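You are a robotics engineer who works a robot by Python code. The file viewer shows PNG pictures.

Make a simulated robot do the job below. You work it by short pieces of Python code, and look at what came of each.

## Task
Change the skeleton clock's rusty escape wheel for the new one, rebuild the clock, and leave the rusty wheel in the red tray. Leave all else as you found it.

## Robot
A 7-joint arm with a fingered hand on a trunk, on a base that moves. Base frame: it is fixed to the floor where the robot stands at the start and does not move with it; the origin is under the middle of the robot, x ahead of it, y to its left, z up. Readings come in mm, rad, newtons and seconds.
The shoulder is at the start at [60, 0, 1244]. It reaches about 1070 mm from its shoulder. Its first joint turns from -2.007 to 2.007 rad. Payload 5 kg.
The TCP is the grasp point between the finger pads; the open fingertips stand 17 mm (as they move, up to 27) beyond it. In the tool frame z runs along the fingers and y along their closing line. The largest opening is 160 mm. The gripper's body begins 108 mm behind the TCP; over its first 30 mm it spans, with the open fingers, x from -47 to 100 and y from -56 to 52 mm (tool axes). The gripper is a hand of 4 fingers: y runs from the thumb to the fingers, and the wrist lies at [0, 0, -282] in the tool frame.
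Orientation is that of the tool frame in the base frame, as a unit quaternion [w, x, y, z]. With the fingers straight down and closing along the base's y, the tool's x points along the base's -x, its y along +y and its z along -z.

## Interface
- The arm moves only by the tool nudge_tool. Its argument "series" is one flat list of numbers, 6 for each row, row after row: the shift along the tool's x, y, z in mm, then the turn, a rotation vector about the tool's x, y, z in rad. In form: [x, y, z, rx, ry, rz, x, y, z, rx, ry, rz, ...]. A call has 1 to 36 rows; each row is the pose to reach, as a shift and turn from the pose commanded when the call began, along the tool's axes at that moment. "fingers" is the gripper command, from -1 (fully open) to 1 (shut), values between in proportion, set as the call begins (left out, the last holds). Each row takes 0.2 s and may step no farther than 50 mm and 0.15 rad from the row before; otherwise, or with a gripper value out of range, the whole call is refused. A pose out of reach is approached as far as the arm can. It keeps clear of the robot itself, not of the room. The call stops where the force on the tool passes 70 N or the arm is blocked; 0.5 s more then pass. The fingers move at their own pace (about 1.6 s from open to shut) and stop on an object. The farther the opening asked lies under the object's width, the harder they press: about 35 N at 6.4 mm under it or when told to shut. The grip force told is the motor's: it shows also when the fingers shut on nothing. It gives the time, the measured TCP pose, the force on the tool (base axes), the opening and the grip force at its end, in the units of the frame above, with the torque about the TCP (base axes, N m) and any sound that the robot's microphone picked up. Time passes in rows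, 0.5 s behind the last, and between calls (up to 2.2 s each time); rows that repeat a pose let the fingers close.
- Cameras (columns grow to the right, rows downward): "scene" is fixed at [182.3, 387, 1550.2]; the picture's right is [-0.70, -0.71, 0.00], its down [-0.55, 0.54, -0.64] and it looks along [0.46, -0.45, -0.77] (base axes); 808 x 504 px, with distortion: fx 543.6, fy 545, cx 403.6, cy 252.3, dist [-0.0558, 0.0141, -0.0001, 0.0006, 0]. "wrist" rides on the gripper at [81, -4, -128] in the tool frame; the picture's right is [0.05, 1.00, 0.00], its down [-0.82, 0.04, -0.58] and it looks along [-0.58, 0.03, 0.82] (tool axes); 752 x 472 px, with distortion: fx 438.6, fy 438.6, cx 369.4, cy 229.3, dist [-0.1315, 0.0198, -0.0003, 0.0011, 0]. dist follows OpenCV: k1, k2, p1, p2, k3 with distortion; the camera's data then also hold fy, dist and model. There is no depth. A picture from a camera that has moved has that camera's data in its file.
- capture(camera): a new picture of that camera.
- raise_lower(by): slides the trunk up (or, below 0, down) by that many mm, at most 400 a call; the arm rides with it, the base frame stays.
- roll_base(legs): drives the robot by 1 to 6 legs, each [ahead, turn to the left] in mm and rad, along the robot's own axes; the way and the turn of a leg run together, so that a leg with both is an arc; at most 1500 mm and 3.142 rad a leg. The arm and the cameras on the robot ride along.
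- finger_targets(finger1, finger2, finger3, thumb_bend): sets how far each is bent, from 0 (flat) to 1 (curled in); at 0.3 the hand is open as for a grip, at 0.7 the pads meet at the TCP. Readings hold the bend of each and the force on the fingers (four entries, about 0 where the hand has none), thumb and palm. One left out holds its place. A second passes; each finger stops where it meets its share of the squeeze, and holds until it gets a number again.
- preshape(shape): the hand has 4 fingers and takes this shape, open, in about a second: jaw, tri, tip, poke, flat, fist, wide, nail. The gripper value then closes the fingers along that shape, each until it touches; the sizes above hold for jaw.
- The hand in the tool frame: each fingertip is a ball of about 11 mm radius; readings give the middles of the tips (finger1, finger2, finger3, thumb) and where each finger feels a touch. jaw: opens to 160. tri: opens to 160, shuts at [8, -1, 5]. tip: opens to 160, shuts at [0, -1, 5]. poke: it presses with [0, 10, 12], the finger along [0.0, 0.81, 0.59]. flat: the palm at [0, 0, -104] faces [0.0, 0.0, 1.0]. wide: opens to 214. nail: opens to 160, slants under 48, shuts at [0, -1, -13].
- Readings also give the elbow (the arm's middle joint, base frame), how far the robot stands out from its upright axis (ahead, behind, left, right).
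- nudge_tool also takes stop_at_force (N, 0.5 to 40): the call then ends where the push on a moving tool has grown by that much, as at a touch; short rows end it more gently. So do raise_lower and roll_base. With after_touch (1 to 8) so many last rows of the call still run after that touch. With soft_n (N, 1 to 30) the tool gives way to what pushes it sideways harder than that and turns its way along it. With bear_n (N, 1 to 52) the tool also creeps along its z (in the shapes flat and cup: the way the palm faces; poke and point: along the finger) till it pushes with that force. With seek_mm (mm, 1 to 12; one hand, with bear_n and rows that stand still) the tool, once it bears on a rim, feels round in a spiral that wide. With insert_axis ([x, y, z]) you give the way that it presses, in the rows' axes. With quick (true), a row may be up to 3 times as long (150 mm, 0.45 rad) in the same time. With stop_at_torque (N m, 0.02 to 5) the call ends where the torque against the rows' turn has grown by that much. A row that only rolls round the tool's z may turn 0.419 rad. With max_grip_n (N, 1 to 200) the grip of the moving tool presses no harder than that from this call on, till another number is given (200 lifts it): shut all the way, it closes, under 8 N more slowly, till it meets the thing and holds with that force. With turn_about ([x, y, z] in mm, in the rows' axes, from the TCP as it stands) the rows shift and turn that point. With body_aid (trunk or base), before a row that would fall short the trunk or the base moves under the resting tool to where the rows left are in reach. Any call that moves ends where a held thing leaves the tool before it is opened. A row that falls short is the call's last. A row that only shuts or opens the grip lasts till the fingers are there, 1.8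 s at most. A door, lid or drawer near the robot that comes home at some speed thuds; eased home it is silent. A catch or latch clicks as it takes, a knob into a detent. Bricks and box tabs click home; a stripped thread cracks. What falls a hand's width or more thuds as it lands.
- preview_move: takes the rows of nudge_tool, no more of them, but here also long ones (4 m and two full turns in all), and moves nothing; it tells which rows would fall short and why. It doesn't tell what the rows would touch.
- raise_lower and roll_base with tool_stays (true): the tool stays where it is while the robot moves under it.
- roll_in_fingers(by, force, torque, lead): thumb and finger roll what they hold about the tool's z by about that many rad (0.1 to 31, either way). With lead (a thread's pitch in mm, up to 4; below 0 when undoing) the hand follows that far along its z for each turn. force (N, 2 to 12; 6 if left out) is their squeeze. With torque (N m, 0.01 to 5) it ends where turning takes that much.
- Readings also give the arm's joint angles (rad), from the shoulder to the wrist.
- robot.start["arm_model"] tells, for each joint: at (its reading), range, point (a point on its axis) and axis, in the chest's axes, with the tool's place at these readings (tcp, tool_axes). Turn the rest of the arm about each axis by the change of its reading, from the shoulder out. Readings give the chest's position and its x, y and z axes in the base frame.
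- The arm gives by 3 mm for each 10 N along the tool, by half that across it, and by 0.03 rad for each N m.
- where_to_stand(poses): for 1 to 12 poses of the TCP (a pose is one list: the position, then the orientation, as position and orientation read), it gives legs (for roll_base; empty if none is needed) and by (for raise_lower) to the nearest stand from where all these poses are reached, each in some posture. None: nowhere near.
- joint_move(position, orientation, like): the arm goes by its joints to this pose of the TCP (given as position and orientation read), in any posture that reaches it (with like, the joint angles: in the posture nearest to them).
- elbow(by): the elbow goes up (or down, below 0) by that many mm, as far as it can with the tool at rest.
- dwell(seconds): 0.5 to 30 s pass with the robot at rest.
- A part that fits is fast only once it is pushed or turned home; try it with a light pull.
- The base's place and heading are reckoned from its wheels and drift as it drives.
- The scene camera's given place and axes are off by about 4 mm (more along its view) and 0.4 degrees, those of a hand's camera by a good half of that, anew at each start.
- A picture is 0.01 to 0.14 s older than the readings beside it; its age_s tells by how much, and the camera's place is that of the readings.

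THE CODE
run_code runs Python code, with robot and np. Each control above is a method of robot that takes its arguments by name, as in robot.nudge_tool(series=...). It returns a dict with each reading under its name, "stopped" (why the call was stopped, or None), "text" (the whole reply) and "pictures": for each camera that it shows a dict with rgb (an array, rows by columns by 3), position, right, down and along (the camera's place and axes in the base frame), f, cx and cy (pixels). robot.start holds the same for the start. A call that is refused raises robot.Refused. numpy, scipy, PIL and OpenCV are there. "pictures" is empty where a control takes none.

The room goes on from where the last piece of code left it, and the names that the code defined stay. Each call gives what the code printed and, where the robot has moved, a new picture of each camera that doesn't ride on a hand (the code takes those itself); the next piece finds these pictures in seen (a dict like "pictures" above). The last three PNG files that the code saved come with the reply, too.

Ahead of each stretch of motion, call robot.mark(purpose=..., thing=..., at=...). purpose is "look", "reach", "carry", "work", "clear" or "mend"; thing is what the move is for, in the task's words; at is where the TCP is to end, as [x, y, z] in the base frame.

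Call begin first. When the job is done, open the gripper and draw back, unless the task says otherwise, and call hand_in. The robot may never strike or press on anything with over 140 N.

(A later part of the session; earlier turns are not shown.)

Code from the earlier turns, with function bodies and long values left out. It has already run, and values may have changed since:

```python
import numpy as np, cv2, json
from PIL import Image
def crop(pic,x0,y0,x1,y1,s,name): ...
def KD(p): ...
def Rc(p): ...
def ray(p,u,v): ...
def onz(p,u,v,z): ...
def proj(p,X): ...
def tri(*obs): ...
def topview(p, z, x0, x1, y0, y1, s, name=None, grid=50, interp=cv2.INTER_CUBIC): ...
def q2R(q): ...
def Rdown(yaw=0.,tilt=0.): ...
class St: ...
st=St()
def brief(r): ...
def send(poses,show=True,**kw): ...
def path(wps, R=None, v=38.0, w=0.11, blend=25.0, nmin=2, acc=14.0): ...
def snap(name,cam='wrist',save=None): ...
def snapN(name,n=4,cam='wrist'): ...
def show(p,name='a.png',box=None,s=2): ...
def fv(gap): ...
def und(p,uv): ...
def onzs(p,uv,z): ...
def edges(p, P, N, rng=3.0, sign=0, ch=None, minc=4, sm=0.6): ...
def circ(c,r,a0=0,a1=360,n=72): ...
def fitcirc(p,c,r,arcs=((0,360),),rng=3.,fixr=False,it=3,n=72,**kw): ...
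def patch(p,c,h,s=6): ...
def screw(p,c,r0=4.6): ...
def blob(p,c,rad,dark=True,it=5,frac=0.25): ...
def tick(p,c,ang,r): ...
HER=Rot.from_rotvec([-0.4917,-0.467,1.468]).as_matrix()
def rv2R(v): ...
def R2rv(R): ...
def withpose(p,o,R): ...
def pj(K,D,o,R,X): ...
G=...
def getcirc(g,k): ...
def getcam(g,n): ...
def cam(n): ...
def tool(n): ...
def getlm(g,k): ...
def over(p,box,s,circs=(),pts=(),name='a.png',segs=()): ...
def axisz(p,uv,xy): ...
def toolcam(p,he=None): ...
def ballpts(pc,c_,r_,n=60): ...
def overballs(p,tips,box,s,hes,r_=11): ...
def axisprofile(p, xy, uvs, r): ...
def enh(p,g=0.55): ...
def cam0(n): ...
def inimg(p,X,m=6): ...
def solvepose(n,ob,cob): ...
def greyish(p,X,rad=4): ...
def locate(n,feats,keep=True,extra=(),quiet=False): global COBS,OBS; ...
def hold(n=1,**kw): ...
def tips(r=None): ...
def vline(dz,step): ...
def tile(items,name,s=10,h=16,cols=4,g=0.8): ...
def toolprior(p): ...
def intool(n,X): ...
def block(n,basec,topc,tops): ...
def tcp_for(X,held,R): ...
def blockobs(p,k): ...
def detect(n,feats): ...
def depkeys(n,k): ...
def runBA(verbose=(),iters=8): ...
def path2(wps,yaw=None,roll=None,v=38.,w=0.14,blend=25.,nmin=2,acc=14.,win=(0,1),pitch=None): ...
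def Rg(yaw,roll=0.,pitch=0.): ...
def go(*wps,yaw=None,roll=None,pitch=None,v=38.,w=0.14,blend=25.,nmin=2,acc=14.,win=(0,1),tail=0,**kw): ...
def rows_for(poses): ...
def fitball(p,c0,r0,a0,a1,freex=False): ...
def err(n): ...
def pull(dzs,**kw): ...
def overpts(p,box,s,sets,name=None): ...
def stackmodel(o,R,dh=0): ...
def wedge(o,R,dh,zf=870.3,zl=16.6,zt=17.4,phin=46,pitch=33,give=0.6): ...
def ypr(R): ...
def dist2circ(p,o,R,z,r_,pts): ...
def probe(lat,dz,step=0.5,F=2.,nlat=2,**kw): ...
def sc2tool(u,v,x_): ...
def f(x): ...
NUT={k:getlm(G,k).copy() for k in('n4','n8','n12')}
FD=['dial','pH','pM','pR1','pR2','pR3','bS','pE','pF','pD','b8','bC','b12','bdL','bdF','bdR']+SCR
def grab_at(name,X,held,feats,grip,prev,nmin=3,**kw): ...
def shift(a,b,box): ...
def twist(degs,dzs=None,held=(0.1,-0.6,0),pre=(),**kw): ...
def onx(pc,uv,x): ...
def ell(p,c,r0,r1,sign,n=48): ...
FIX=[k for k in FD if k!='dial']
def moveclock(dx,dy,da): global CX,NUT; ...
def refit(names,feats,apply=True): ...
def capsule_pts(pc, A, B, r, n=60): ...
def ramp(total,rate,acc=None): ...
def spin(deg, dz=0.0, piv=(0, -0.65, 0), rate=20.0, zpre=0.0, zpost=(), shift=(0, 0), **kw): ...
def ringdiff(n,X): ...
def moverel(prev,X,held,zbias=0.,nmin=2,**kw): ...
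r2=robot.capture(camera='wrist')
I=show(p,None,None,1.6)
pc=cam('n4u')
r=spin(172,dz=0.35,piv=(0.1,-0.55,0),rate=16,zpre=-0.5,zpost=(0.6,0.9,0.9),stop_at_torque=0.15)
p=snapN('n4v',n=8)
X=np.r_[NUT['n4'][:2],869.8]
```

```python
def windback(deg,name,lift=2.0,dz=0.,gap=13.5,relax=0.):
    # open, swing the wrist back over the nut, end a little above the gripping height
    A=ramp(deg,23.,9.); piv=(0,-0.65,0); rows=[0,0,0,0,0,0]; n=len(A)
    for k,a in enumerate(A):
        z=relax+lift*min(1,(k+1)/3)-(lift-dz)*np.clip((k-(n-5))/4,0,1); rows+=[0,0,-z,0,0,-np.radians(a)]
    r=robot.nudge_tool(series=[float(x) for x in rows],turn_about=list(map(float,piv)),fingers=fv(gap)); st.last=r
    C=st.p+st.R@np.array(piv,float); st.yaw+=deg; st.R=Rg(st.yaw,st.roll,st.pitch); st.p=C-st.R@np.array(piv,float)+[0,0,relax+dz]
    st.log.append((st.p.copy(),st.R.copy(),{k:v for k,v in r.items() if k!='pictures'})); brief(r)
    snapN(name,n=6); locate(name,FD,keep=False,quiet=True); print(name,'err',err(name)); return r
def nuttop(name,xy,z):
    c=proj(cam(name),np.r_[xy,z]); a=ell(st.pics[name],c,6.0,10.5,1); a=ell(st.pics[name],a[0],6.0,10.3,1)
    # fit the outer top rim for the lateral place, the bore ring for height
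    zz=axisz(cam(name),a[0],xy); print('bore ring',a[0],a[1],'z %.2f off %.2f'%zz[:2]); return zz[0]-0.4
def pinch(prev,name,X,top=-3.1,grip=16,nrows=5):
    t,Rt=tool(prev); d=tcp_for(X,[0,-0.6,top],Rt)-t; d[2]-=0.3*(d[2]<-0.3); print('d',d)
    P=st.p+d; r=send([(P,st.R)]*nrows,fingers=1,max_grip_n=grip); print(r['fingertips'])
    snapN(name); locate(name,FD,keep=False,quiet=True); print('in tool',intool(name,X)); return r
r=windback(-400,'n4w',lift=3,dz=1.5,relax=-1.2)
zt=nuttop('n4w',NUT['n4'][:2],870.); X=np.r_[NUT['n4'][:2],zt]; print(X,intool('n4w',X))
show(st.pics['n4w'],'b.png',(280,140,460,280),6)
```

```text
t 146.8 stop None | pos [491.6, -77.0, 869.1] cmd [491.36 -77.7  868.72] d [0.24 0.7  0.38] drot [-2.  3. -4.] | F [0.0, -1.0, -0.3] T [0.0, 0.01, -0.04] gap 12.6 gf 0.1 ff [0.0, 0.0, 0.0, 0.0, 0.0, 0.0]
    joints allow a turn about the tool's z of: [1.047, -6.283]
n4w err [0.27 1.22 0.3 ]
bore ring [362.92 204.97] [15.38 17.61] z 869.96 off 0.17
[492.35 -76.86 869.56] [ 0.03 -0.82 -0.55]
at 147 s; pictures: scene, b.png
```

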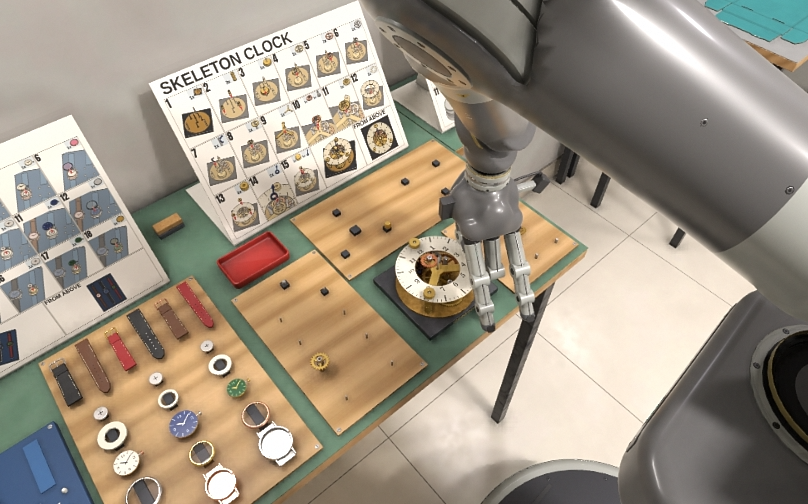

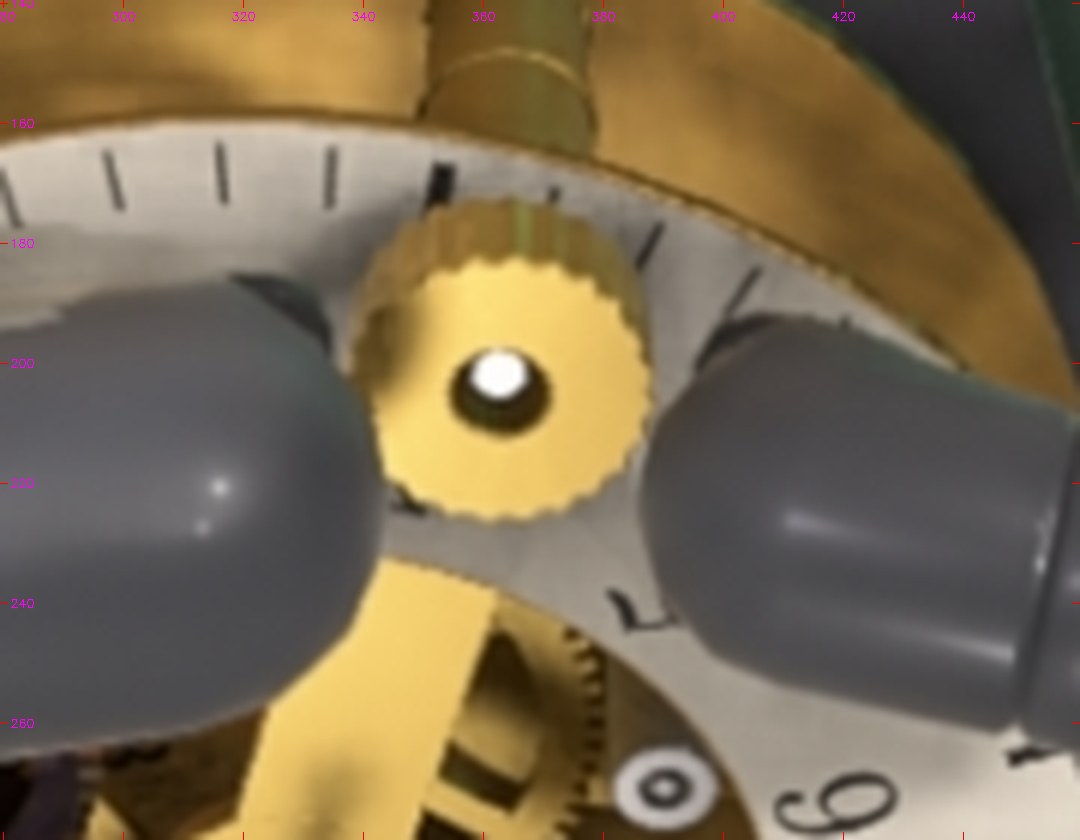

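```python
r=pinch('n4w','n4x',X)
print(r['finger forces'],r['grasp_force'])
```

```text
d [ 0.17 -0.14 -2.85]
t 148.3 stop None | pos [492.0, -75.9, 867.2] cmd [491.52 -77.84 865.87] d [0.48 1.94 1.33] drot [-5.  4. -4.] | F [-0.4, 1.8, 2.2] T [-0.02, 0.0, 0.02] gap 8.9 gf 15.7 ff [0.0, 15.1, 0.1, 0.1, 13.5, 0.0]
    mean force: [0.16, 1.98, 2.99] / touch: [-, [1.0, 9.5, -2.2], -, [-0.5, -9.0, -2.2]] / joints allow a turn about the tool's z of: [1.047, -6.283]
[[30.2, 104.7, -0.5], [0.6, 16.5, -10.4], [-30.9, 108.2, -2.3], [0.6, -18.8, -14.1]]
in tool [-0.21 -0.4  -2.6 ]
[0.0, 15.1, 0.1, 0.1, 13.5, 0.0] 15.7
at 148 s; pictures: scene
```

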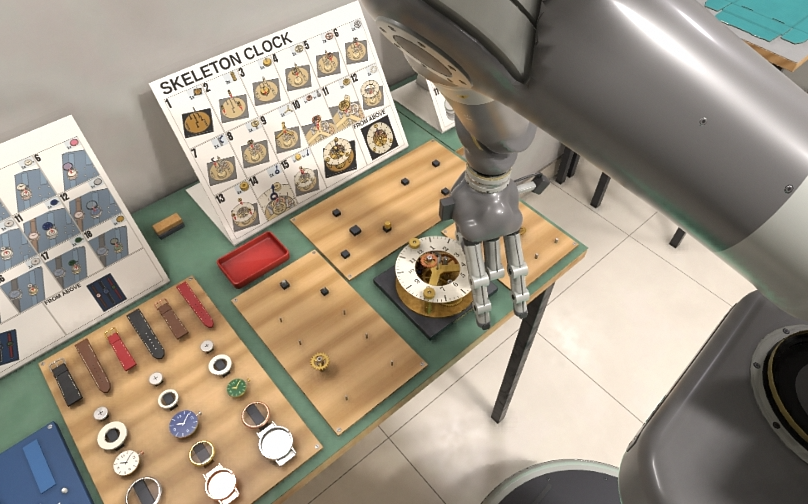

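```python
r=robot.finger_targets(finger1=0.0,finger3=0.0); st.last=r
r=spin(398,dz=0.65,piv=(-0.1,-0.5,0),rate=20,zpre=1.7,zpost=(0.7,1.0),shift=(0,0.2)); print(r.get('heard'))
p=snapN('n4y',n=8); locate('n4y',FD,keep=False); X=np.r_[NUT['n4'][:2],870.2]; print(intool('n4y',X))
show(p,'b.png',(280,140,460,280),6)
print(nuttop('n4y',NUT['n4'][:2],870.6))
```

```text
t 152.9 stop stopped in row 16: the held thing left the tool; the commanded pose is now the measured one | pos [494.5, -75.6, 869.7] cmd [492.21 -77.36 868.  ] d [2.29 1.76 1.7 ] drot [-4.  1.  0.] | F [-0.1, -0.3, 0.4] T [0.02, 0.0, 0.04] gap 126.7 gf 0.1 ff [0.0, 0.1, 0.0, 0.0, 0.0, 0.0]
    joints allow a turn about the tool's z of: [5.585, -2.618] / stopped in row 16: the held thing left the tool; the commanded pose is now the measured one
None
n4y tool [494.61 -75.97 868.59] -cmd [2.4  1.39 0.59] rot [-3.44  0.61  0.78] sd [0.11 0.15 0.19] | used {'pH': 0.1, 'pM': 0.6, 'pR2': 0.7, 'pR3': 0.2, 'sRFL': 0.1, 'sRBL': 0.1, 'sBFR': 0.2, 'sBFL': 0.1, 'bS': 0.1, 'bdL': 0.1, 'bdF': 0.2} bad ['t5', 't6', 't9']
[ 1.41 -1.97 -1.6 ]
bore ring [359.86 201.37] [13.48 17.44] z 869.43 off 0.19
869.0328442925805
at 153 s; pictures: scene, b.png
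```

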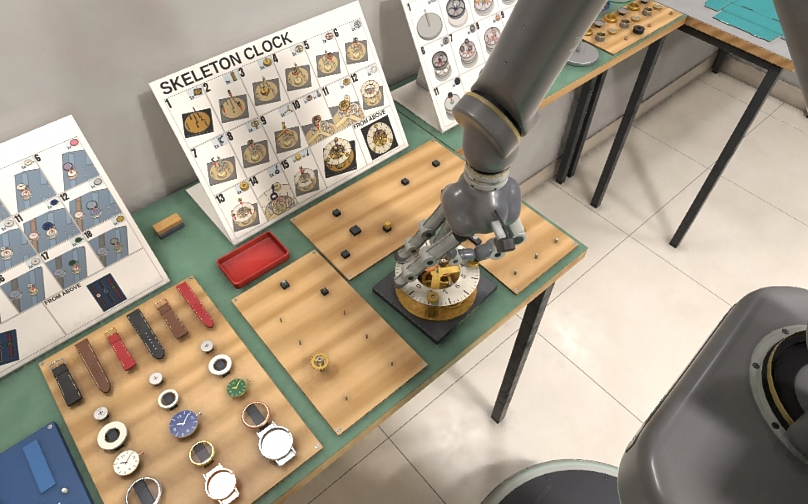

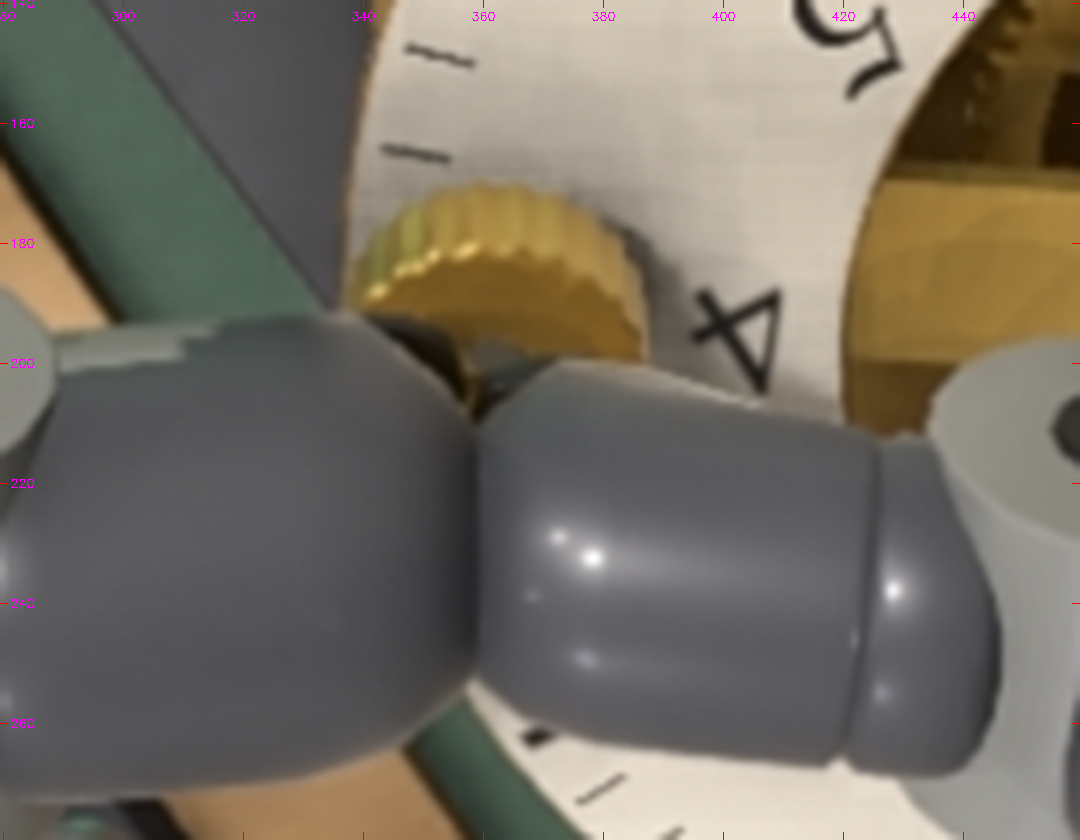

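```python
print(st.last['text']); print(st.yaw)
p=st.pics['n4y']; show(p,'a.png',None,1.6)
s=snapN('s11',cam='scene')
I=np.hstack([show(st.pics['s10'],None,(365,195,545,345),4),show(s,None,(365,195,545,345),4)]); Image.fromarray(I).save('b.png')
print({k:shift('s10','s11',v) for k,v in {'baseF':(415,318,450,345),'baseL':(368,262,392,295),'baseR':(478,275,502,305)}.items()})
```

```text
t: 152.9
position: [494.5, -75.6, 869.7]
orientation: [0.0, 0.284, 0.959, -0.002]
force: [-0.1, -0.3, 0.4]
wrist_torque: [0.02, 0.0, 0.04]
finger_gap: 126.7
grasp_force: 0.1
shape: fingers
bend: [0.01, 0.77, 0.14, 0.9]
finger forces: [0.0, 0.1, 0.0, 0.0, 0.0, 0.0]
fingertips: [[31.0, 125.5, -16.5], [0.5, 5.3, -17.1], [-30.0, 109.0, -1.6], [0.0, -12.4, -17.7]]
joint angles: [0.26, 0.71, 0.098, 2.119, -0.305, 0.374, -1.072]
elbow: [335.6, -66.8, 1509.9]
joints allow a turn about the tool's z of: [5.585, -2.618]
trunk travel left (down, up): [-853.0, 137.0]
robot x, y, heading: [-3.9, -0.0, -0.003]
stands out: [596.0, 302.0, 345.0, 345.0]
chest position: [0.2, 0.1, 1243.2]
chest axes: [[1.0, 0.0002, 0.0001], [-0.0002, 1.0, 0.0], [-0.0001, 0.0, 1.0]]
stopped in row 16: the held thing left the tool; the commanded pose is now the measured one
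-32.992573198261255
{'baseF': array([4.99, 4.06], dtype=float32), 'baseL': array([-1.05,  0.46], dtype=float32), 'baseR': array([-0.05, -0.28], dtype=float32)}
at 153 s; pictures: a.png, b.png
```

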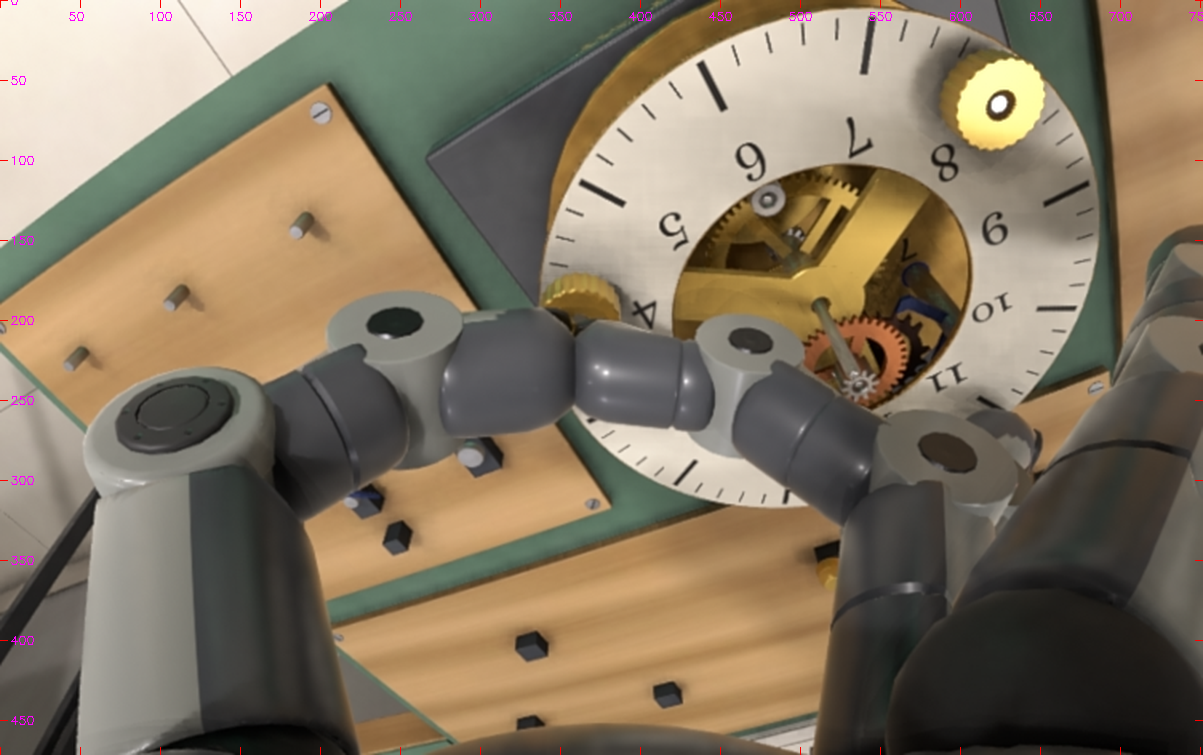

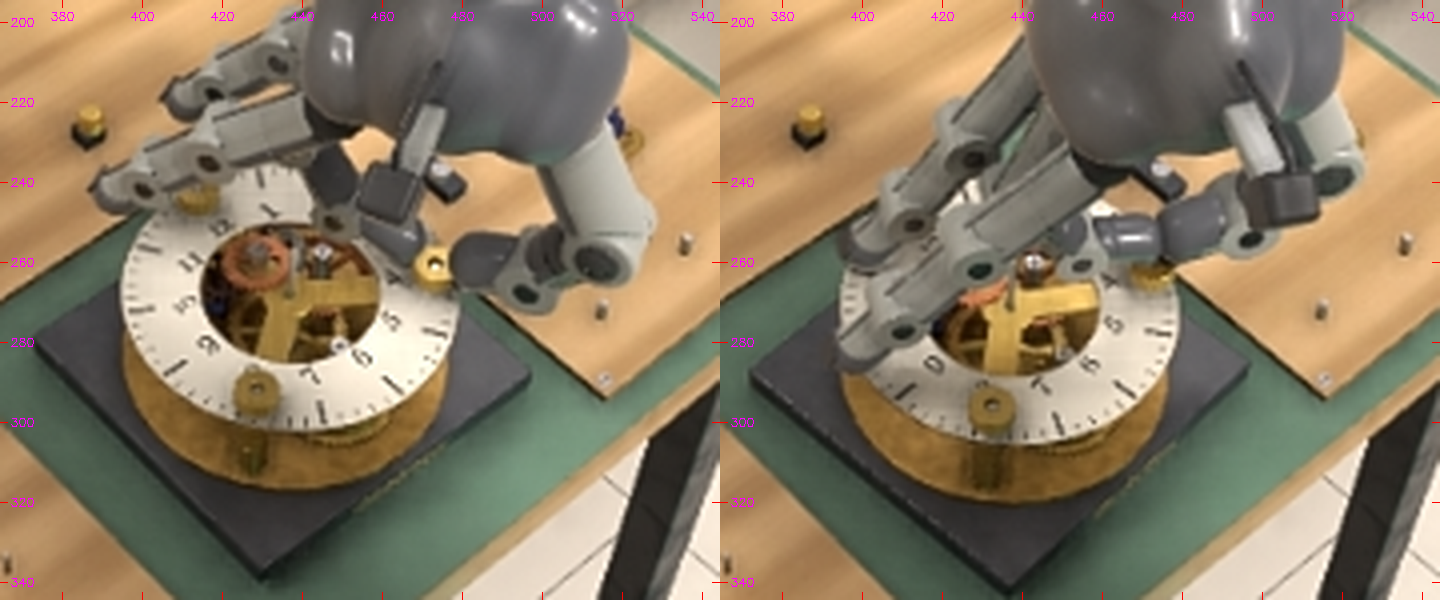

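```python
def rotclock(piv,deg):
    a=np.radians(deg); Rz=np.array([[np.cos(a),-np.sin(a)],[np.sin(a),np.cos(a)]]); c=G['dial'][:2]; c2=np.array(piv[:2])+Rz@(c-piv[:2]); moveclock(*(c2-c),a)
locate('n4y',FIX,keep=False); pc=cam('n4y')
n8=onz(pc,624,65,867.8); print(n8,NUT['n8'])
v0=NUT['n8'][:2]-NUT['n4'][:2]; v1=n8[:2]-NUT['n4'][:2]; da=np.degrees(np.arctan2(np.cross(v0,v1),v0@v1)); print(da)
rotclock(NUT['n4'][:2].copy(),da)
refit(['n4y'],FD); refit(['n4y'],FD); print(G['dial'],np.degrees(G['dial'][3]),NUT,tool('n4y')[0],err('n4y'))
I=show(st.pics['n4y'],None,None,1.6); pc=cam('n4y')
for k in FIX+['t1','t5','t6','t7','t9','t10','t11','n12','n8','n4']:
    uv=proj(pc,getlm(G,k))
    if 0<uv[0]<752 and 0<uv[1]<472: cv2.circle(I,(int((uv[0]+.5)*1.6),int((uv[1]+.5)*1.6)),3,(0,255,0),1)
Image.fromarray(I).save('a.png')
```

```text
n4y tool [494.61 -75.98 868.59] -cmd [2.4  1.38 0.59] rot [-3.43  0.6   0.77] sd [0.11 0.15 0.19] | used {'pH': 0.1, 'pM': 0.6, 'pR2': 0.7, 'pR3': 0.2, 'sRFL': 0.1, 'sRBL': 0.1, 'sBFR': 0.2, 'sBFL': 0.1, 'bS': 0.1, 'bdL': 0.1, 'bdF': 0.2} bad []
[490.77  18.82 867.8 ] [500.23  18.02 867.79]
5.694512037600595
clock d [0.22 1.17 8.06] sd [0.13 0.11 0.91] 
clock d [ 0.  0. -0.] sd [0.13 0.11 0.91] {('n4y', 't2'): 0.6, ('n4y', 't5'): 0.1, ('n4y', 't6'): 0.4, ('n4y', 't7'): 0.2, ('n4y', 't9'): 0.1, ('n4y', 't10'): 0.3, ('n4y', 't11'): 1.5, ('n4y', 'pH'): 0.1, ('n4y', 'pM'): 0.6, ('n4y', 'pR2'): 0.8, ('n4y', 'pR3'): 0.3, ('n4y', 'sRFL'): 0.0, ('n4y', 'sRBL'): 0.1, ('n4y', 'sBFR'): 0.3, ('n4y', 'sBFL'): 0.2, ('n4y', 'bS'): 0.1, ('n4y', 'bdL'): 0.1, ('n4y', 'bdF'): 0.2}
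clock d [-0.  0.  0.] sd [0.13 0.11 0.91] 
clock d [ 0.  0. -0.] sd [0.13 0.11 0.91] {('n4y', 't2'): 0.6, ('n4y', 't5'): 0.1, ('n4y', 't6'): 0.4, ('n4y', 't7'): 0.2, ('n4y', 't9'): 0.1, ('n4y', 't10'): 0.3, ('n4y', 't11'): 1.5, ('n4y', 'pH'): 0.1, ('n4y', 'pM'): 0.6, ('n4y', 'pR2'): 0.8, ('n4y', 'pR3'): 0.3, ('n4y', 'sRFL'): 0.0, ('n4y', 'sRBL'): 0.1, ('n4y', 'sBFR'): 0.3, ('n4y', 'sBFL'): 0.2, ('n4y', 'bS'): 0.1, ('n4y', 'bdL'): 0.1, ('n4y', 'bdF'): 0.2}
[524.95 -27.56 857.98   0.02  36.29  67.63  60.53] 1.409465739331739 {'n4': array([492.96, -75.95, 867.79]), 'n8': array([490.62,  19.22, 867.79]), 'n12': array([582.87, -26.21, 867.79])} [494.6  -75.95 868.78] [2.4  1.41 0.78]
at 153 s; pictures: a.png
```

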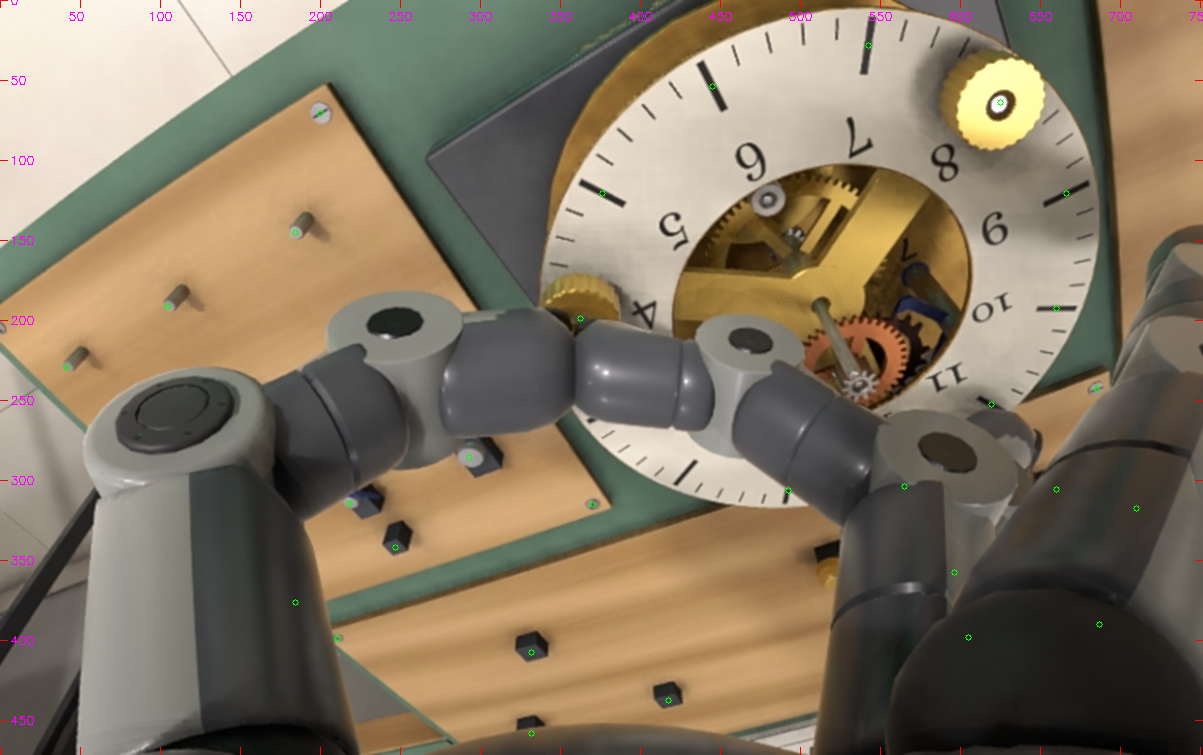

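```python
robot.mark(purpose='mend',thing="the dial's nut at 4 o'clock",at=[float(NUT['n4'][0]),float(NUT['n4'][1]),867.5])
t,Rt=tool('n4y'); y_,r_,p_=ypr(Rt); print(y_,r_,p_)
# the commanded pose is now the measured one: take it up, with the usual offsets
Rcmd=rv2R(np.array([0.003,-0.003,0.002]))@Rt; st.yaw,st.roll,st.pitch=ypr(Rcmd); st.R=Rg(st.yaw,st.roll,st.pitch); st.p=t-np.array([0.3,1.0,0.2]); print(st.yaw,st.roll,st.pitch)
R1=Rg(st.yaw,0,0); tg=tcp_for(np.r_[NUT['n4'][:2],874.5],[0,-0.65,0],R1)-np.array([0.3,1.0,0.2])
go(st.p+[0,0,4],tg,roll=0,pitch=0,nmin=2)
r=windback(-298-st.yaw,'n4z',lift=0,dz=-2.5,relax=0)
zt=nuttop('n4z',NUT['n4'][:2],870.5); X=np.r_[NUT['n4'][:2],zt]; print(X,intool('n4z',X),r['fingertips'])
show(st.pics['n4z'],'b.png',(280,140,460,280),6)
```

```text
-32.956300154381275 -0.18237442180163713 -0.03351532267375502
-32.841764929723794 0.055309528287254404 -0.08447453568294527
t 153.7 stop None | pos [493.4, -76.5, 873.9] cmd [493.02 -76.4  874.3 ] d [ 0.38 -0.1  -0.4 ] drot [-4.  1. -3.] | F [-1.0, 0.1, 0.4] T [-0.04, -0.01, 0.02] gap 126.7 gf 0.0 ff [0.0, 0.1, 0.1, 0.0, 0.0, 0.1]
    joints allow a turn about the tool's z of: [5.585, -2.618]
t 157.6 stop None | pos [492.0, -76.4, 872.6] cmd [492.09 -76.65 871.8 ] d [-0.09  0.25  0.8 ] drot [-2.  3. -4.] | F [-0.5, 0.9, 0.1] T [0.01, 0.03, -0.03] gap 13.3 gf 0.0 ff [0.0, 0.0, 0.1, 0.0, 0.0, 0.0]
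    joints allow a turn about the tool's z of: [0.873, -6.283]
n4z err [0.11 0.5  1.55]
bore ring [363.12 200.61] [15.55 17.14] z 870.41 off 0.01
[492.96 -75.95 870.01] [-0.55 -0.58  3.33] [[29.8, 124.7, -15.0], [-0.1, 17.0, -12.0], [-30.0, 124.9, -14.8], [-0.4, -18.6, -14.3]]
at 158 s; pictures: scene, b.png
```

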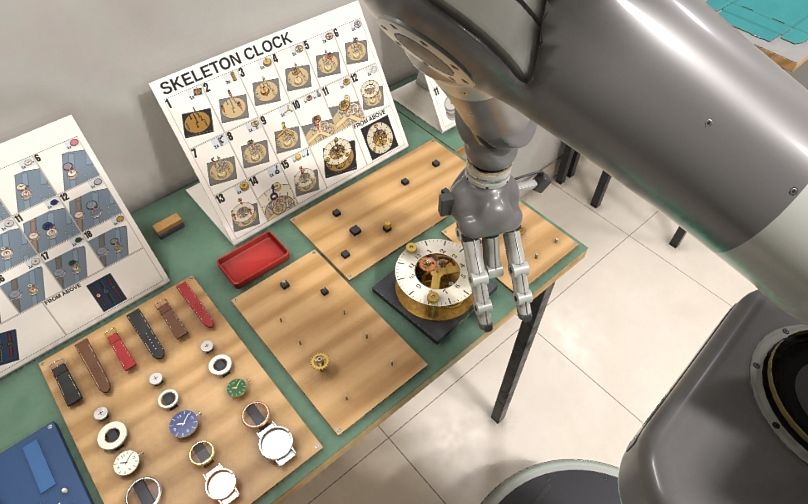

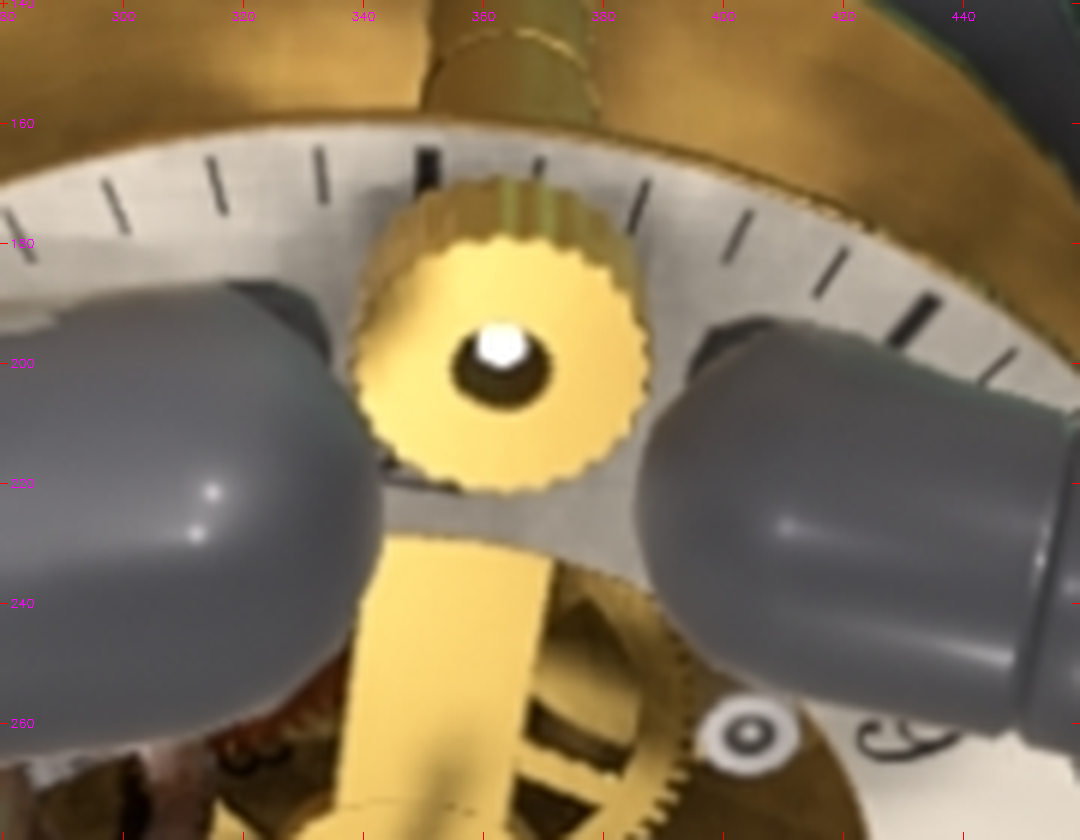

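```python
def pinch(prev,name,X,top=-3.0,grip=16):
    t,Rt=tool(prev); d=tcp_for(X,[0,-0.6,top],Rt)-t; d[2]-=0.2*(d[2]<-0.3); print('d',d)
    P=st.p+d
    if d[2]<-1.5: send([(P+[0,0,max(0.6,-d[2]*0.35)],st.R),(P,st.R)] if d[2]<-4 else [(P,st.R)],show=False)
    r=send([(P,st.R)]*4,fingers=1,max_grip_n=grip); print(r['fingertips'])
    snapN(name); locate(name,FD,keep=False,quiet=True); print('in tool',intool(name,X)); return r
def spare_up():
    for i in range(3):
        r=robot.finger_targets(finger1=0.0,finger3=0.0); st.last=r; ft=r['fingertips']; print('spare',ft[0],ft[2],r['bend'],r['finger forces'],r['force'])
        if ft[0][2]<-11.5 and ft[2][2]<-11.5: return True
    return False
X[2]=870.15
robot.mark(purpose='work',thing="the dial's nut at 4 o'clock",at=[float(NUT['n4'][0]),float(NUT['n4'][1]),867.3])
r=pinch('n4z','n4A',X)
ok=r['grasp_force']>10 and spare_up(); print(ok)
show(st.pics['n4A'],'b.png',(280,140,460,280),6)
```

```text
d [ 0.22  0.47 -6.4 ]
t 160.0 stop None | pos [490.2, -75.6, 865.7] cmd [492.31 -76.17 865.4 ] d [-2.11  0.57  0.3 ] drot [-4.  2. -3.] | F [-0.6, 0.6, 1.6] T [-0.02, -0.02, 0.04] gap 8.1 gf 15.9 ff [0.0, 12.2, 0.0, 0.1, 12.8, 0.0]
    mean force: [-0.01, -0.17, 1.42] / touch: [-, [-1.5, 6.6, -3.1], -, [0.6, -9.0, -2.4]] / joints allow a turn about the tool's z of: [0.873, -6.283]
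[[29.8, 101.3, 0.5], [-0.1, 13.5, -12.8], [-30.1, 104.9, -0.1], [0.0, -18.3, -14.3]]
in tool [-1.23 -1.19 -3.42]
spare [29.4, 119.7, -11.3] [-30.6, 108.1, -0.3] [0.07, 0.73, 0.14, 0.58] [0.0, 13.0, 0.1, 0.0, 13.5, 0.0] [-0.6, -0.1, 1.9]
spare [29.9, 125.8, -15.5] [-30.4, 110.3, -3.4] [0.0, 0.73, 0.12, 0.58] [0.0, 13.0, 0.0, 0.0, 13.6, 0.0] [0.8, 0.3, 2.4]
spare [29.9, 128.0, -17.8] [-29.8, 116.4, -7.1] [0.0, 0.73, 0.08, 0.58] [0.0, 13.0, 0.0, 0.0, 13.7, 0.0] [-0.3, -0.6, 1.9]
False
at 163 s; pictures: scene, b.png
```

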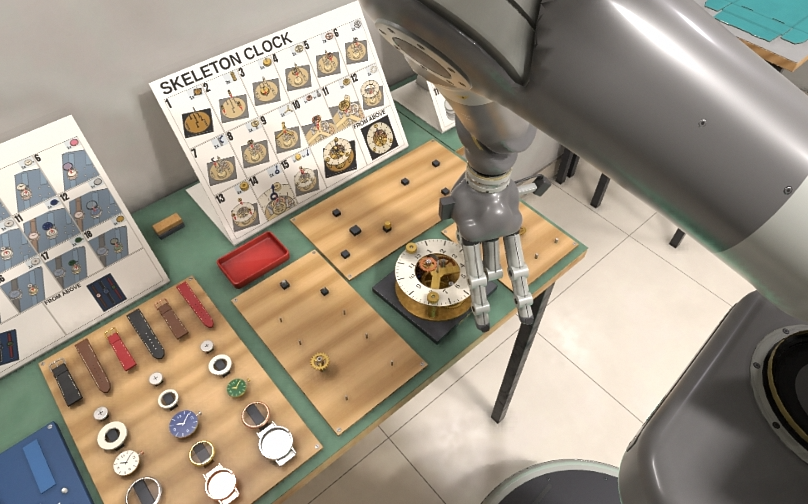

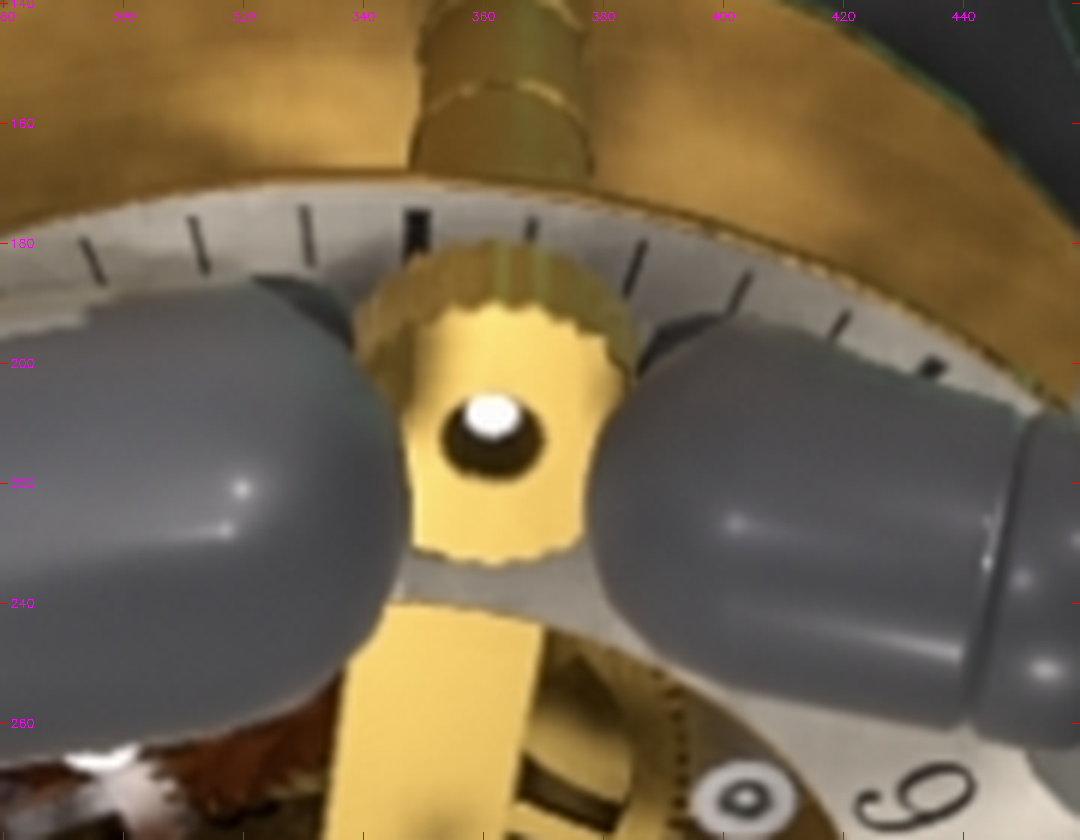

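```python
r=pull([1.0,2.0,2.6,2.6]); print(r['fingertips'],r['bend'])
p=snapN('n4B'); locate('n4B',FD,keep=False,quiet=True); print(intool('n4B',X),err('n4B'))
show(p,'b.png',(280,140,460,280),6)
```

```text
t 163.6 stop None | pos [490.2, -75.6, 866.0] cmd [492.31 -76.17 868.  ] d [-2.11  0.57 -2.  ] drot [-2.  3. -3.] | F [-0.6, -2.6, -5.2] T [0.03, 0.01, 0.02] gap 134.1 gf 11.2 ff [0.1, 11.4, 0.0, 0.0, 11.9, 0.1]
    touch: [-, [-1.4, 7.1, -3.2], -, [1.1, -8.7, -2.4]] / joints allow a turn about the tool's z of: [0.873, -6.283]
[[29.9, 128.0, -17.8], [0.5, 14.9, -11.2], [-29.8, 117.2, -8.4], [0.0, -18.3, -14.3]] [0.0, 0.73, 0.08, 0.58]
[-1.26 -1.11 -3.18] [-0.93 -0.38 -1.02]
at 164 s; pictures: scene, b.png
```

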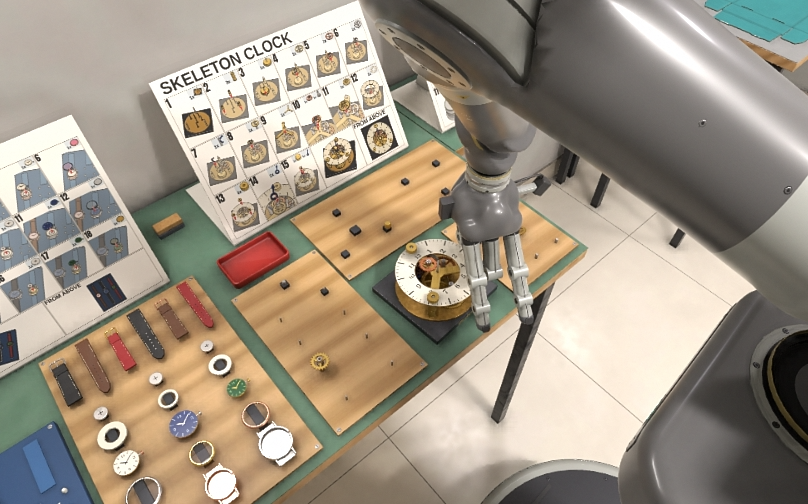

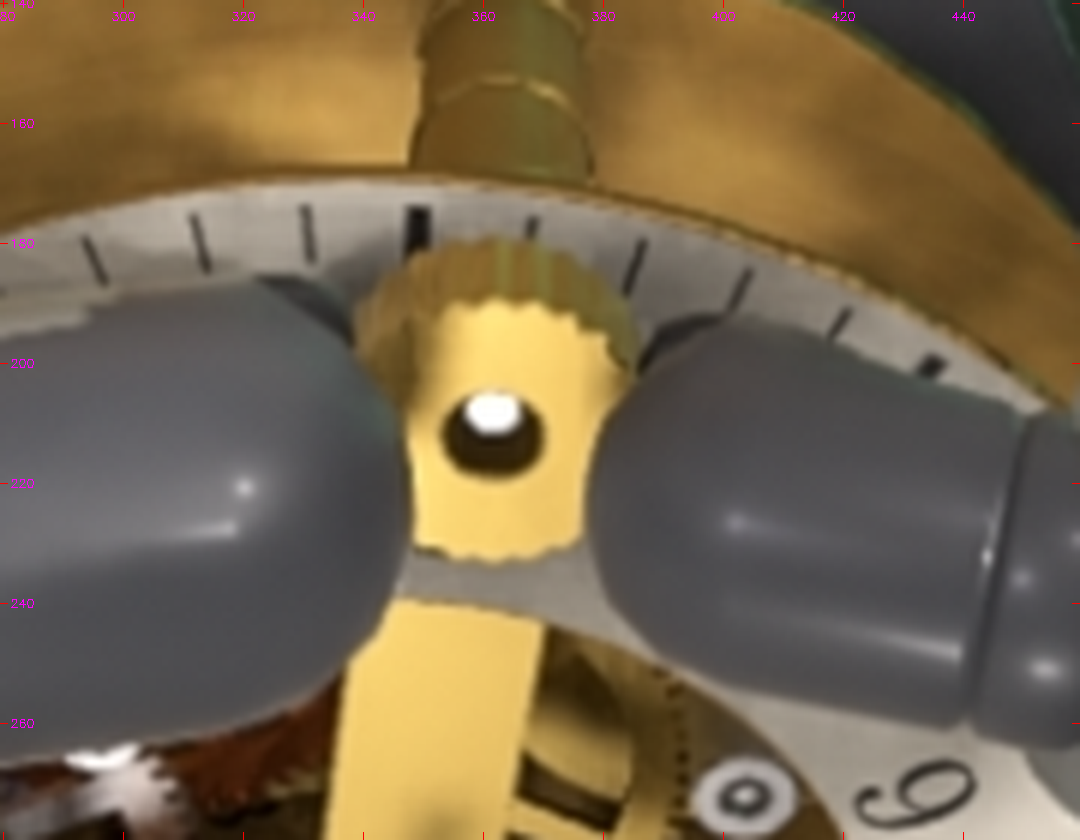

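```python
ok=spare_up()
if ok:
    r=spin(398,dz=0.75,piv=(-1.25,-1.1,0),rate=17,zpre=-1.3,zpost=(0.7,1.1)); print(r.get('heard'))
    p=snapN('n4C',n=8); locate('n4C',FD,keep=False); X=np.r_[NUT['n4'][:2],870.9]; print(intool('n4C',X))
    show(p,'b.png',(280,140,460,280),6)
    print(nuttop('n4C',NUT['n4'][:2],871.2))
```

```text
spare [29.9, 128.0, -17.8] [-29.3, 118.9, -8.8] [0.0, 0.73, 0.06, 0.58] [0.1, 11.5, 0.0, 0.0, 11.9, 0.0] [-1.6, -3.0, -4.6]
spare [29.9, 128.0, -17.8] [-30.2, 120.1, -9.8] [0.0, 0.73, 0.05, 0.58] [0.0, 11.5, 0.1, 0.1, 11.9, 0.0] [-2.5, -2.4, -4.8]
spare [29.9, 128.0, -17.8] [-29.9, 117.7, -8.5] [0.0, 0.73, 0.07, 0.58] [0.1, 11.4, 0.0, 0.0, 11.9, 0.0] [-1.1, -2.8, -3.4]
at 166 s; pictures: scene
```

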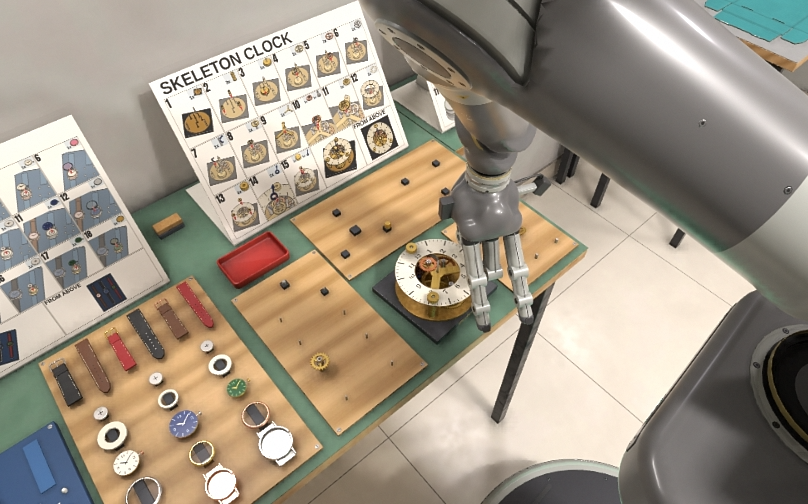

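```python
r=spin(180,dz=0.35,piv=(-1.25,-1.1,0),rate=17,zpre=-1.2,zpost=(0.7,1.2)); print(r.get('heard'),r['fingertips'])
p=snapN('n4C',n=8); locate('n4C',FD,keep=False); X=np.r_[NUT['n4'][:2],870.5]; print(intool('n4C',X))
show(p,'b.png',(280,140,460,280),6)
print(nuttop('n4C',NUT['n4'][:2],871.0))
```

```text
t 169.5 stop None | pos [494.4, -73.3, 867.2] cmd [495.43 -75.   868.35] d [-1.03  1.7  -1.15] drot [-5.  4.  5.] | F [-3.8, -3.0, -5.2] T [0.02, -0.02, 0.04] gap 134.0 gf 11.4 ff [0.1, 11.1, 0.0, 0.1, 12.9, 0.0]
    touch: [-, [-1.8, 7.0, -1.5], -, [0.2, -9.2, -1.6]] / joints allow a turn about the tool's z of: [4.014, -4.014]
None [[29.9, 128.0, -17.8], [0.5, 14.9, -11.2], [-29.9, 117.7, -8.5], [0.0, -18.3, -14.3]]
n4C tool [494.21 -75.57 867.32] -cmd [-1.22 -0.57 -1.03] rot [-5.42  5.87  5.27] sd [0.04 0.04 0.06] | used {'t1': 0.2, 't2': 0.1, 't3': 0.1, 't5': 0.4, 't6': 0.1, 't7': 0.2, 'pR2': 0.5, 'pR3': 0.4, 'sRFR': 0.4, 'sRBL': 0.5, 'dial_i': 0.2, 'dial_o': 0.3} bad ['pH']
[-0.94 -0.93 -3.17]
bore ring [361.47 212.47] [14.83 17.59] z 871.64 off 0.14
871.2374203234021
at 170 s; pictures: scene, b.png
```

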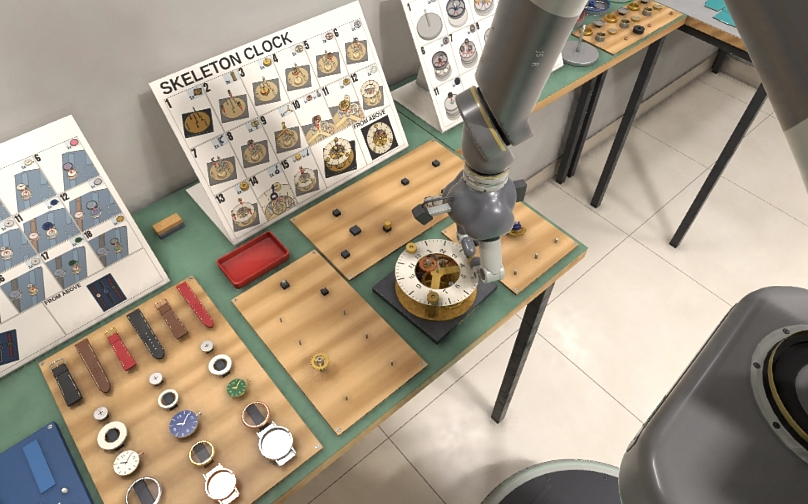

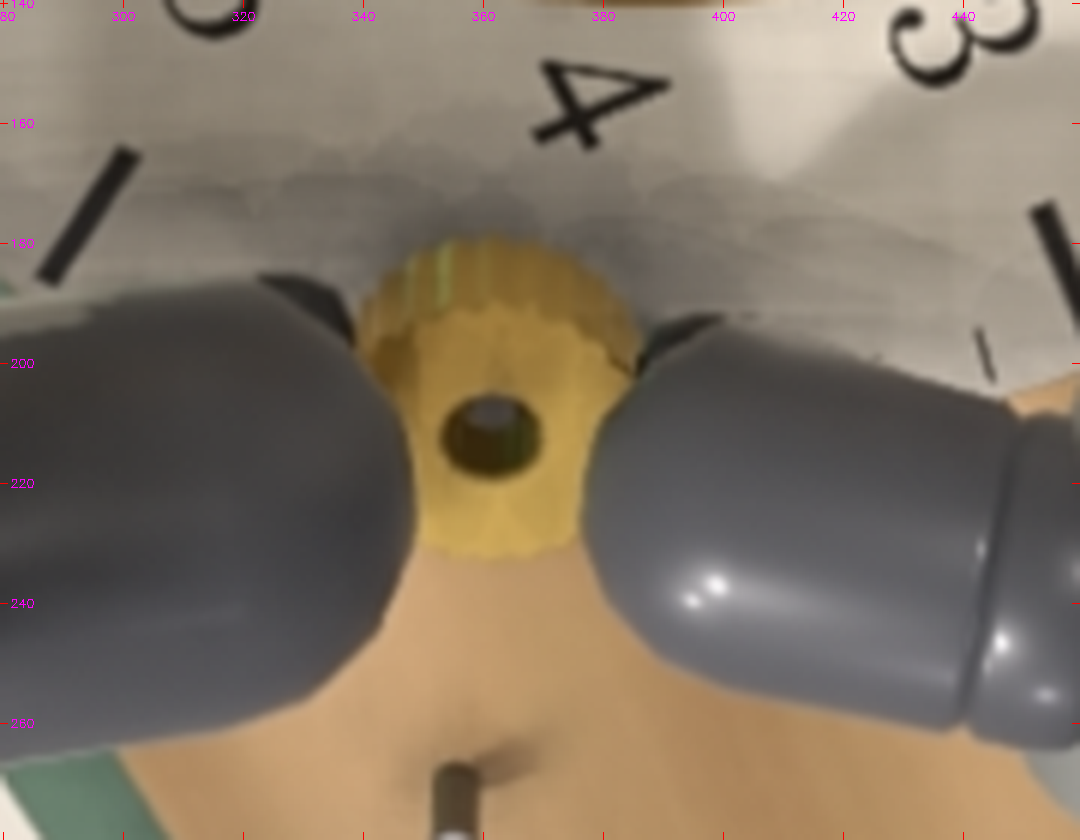

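```python
r=spin(218,dz=0.42,piv=(-1.1,-1.0,0),rate=14,zpre=-1.1,zpost=(0.6,1.1,1.1),shift=(-0.4,-0.3),stop_at_torque=0.15); print(r.get('heard'),r['fingertips'])
p=snapN('n4D',n=8); locate('n4D',FD,keep=False); X=np.r_[NUT['n4'][:2],870.9]; print(intool('n4D',X))
show(p,'b.png',(280,140,460,280),6)
print(nuttop('n4D',NUT['n4'][:2],871.5))
```

```text
t 173.8 stop None | pos [492.2, -76.1, 868.2] cmd [492.83 -77.06 868.77] d [-0.63  0.96 -0.57] drot [-5.  4. -3.] | F [-1.1, 0.1, -2.4] T [-0.02, -0.01, -0.01] gap 133.9 gf 13.4 ff [0.0, 13.8, 0.1, 0.0, 12.6, 0.0]
    touch: [-, [-0.8, 7.6, -1.9], -, [-1.4, -9.2, -2.1]] / joints allow a turn about the tool's z of: [6.283, -0.175]
None [[29.9, 128.0, -17.8], [0.5, 14.9, -11.2], [-29.9, 117.7, -8.5], [0.0, -18.3, -14.3]]
n4D tool [492.07 -77.4  868.09] -cmd [-0.76 -0.34 -0.69] rot [-3.26  3.14 -1.19] sd [0.05 0.05 0.1 ] | used {'t1': 0.1, 't2': 0.2, 't3': 0.6, 't6': 0.0, 't7': 0.1, 't9': 0.1, 't10': 0.1, 'sRFL': 0.6, 'sLFR': 0.3, 'dial_i': 0.2, 'dial_o': 0.2} bad ['t11', 'pD']
[-1.27 -1.12 -2.82]
bore ring [362.44 211.75] [14.73 16.8 ] z 871.44 off 0.38
871.0381840306012
at 174 s; pictures: scene, b.png
```

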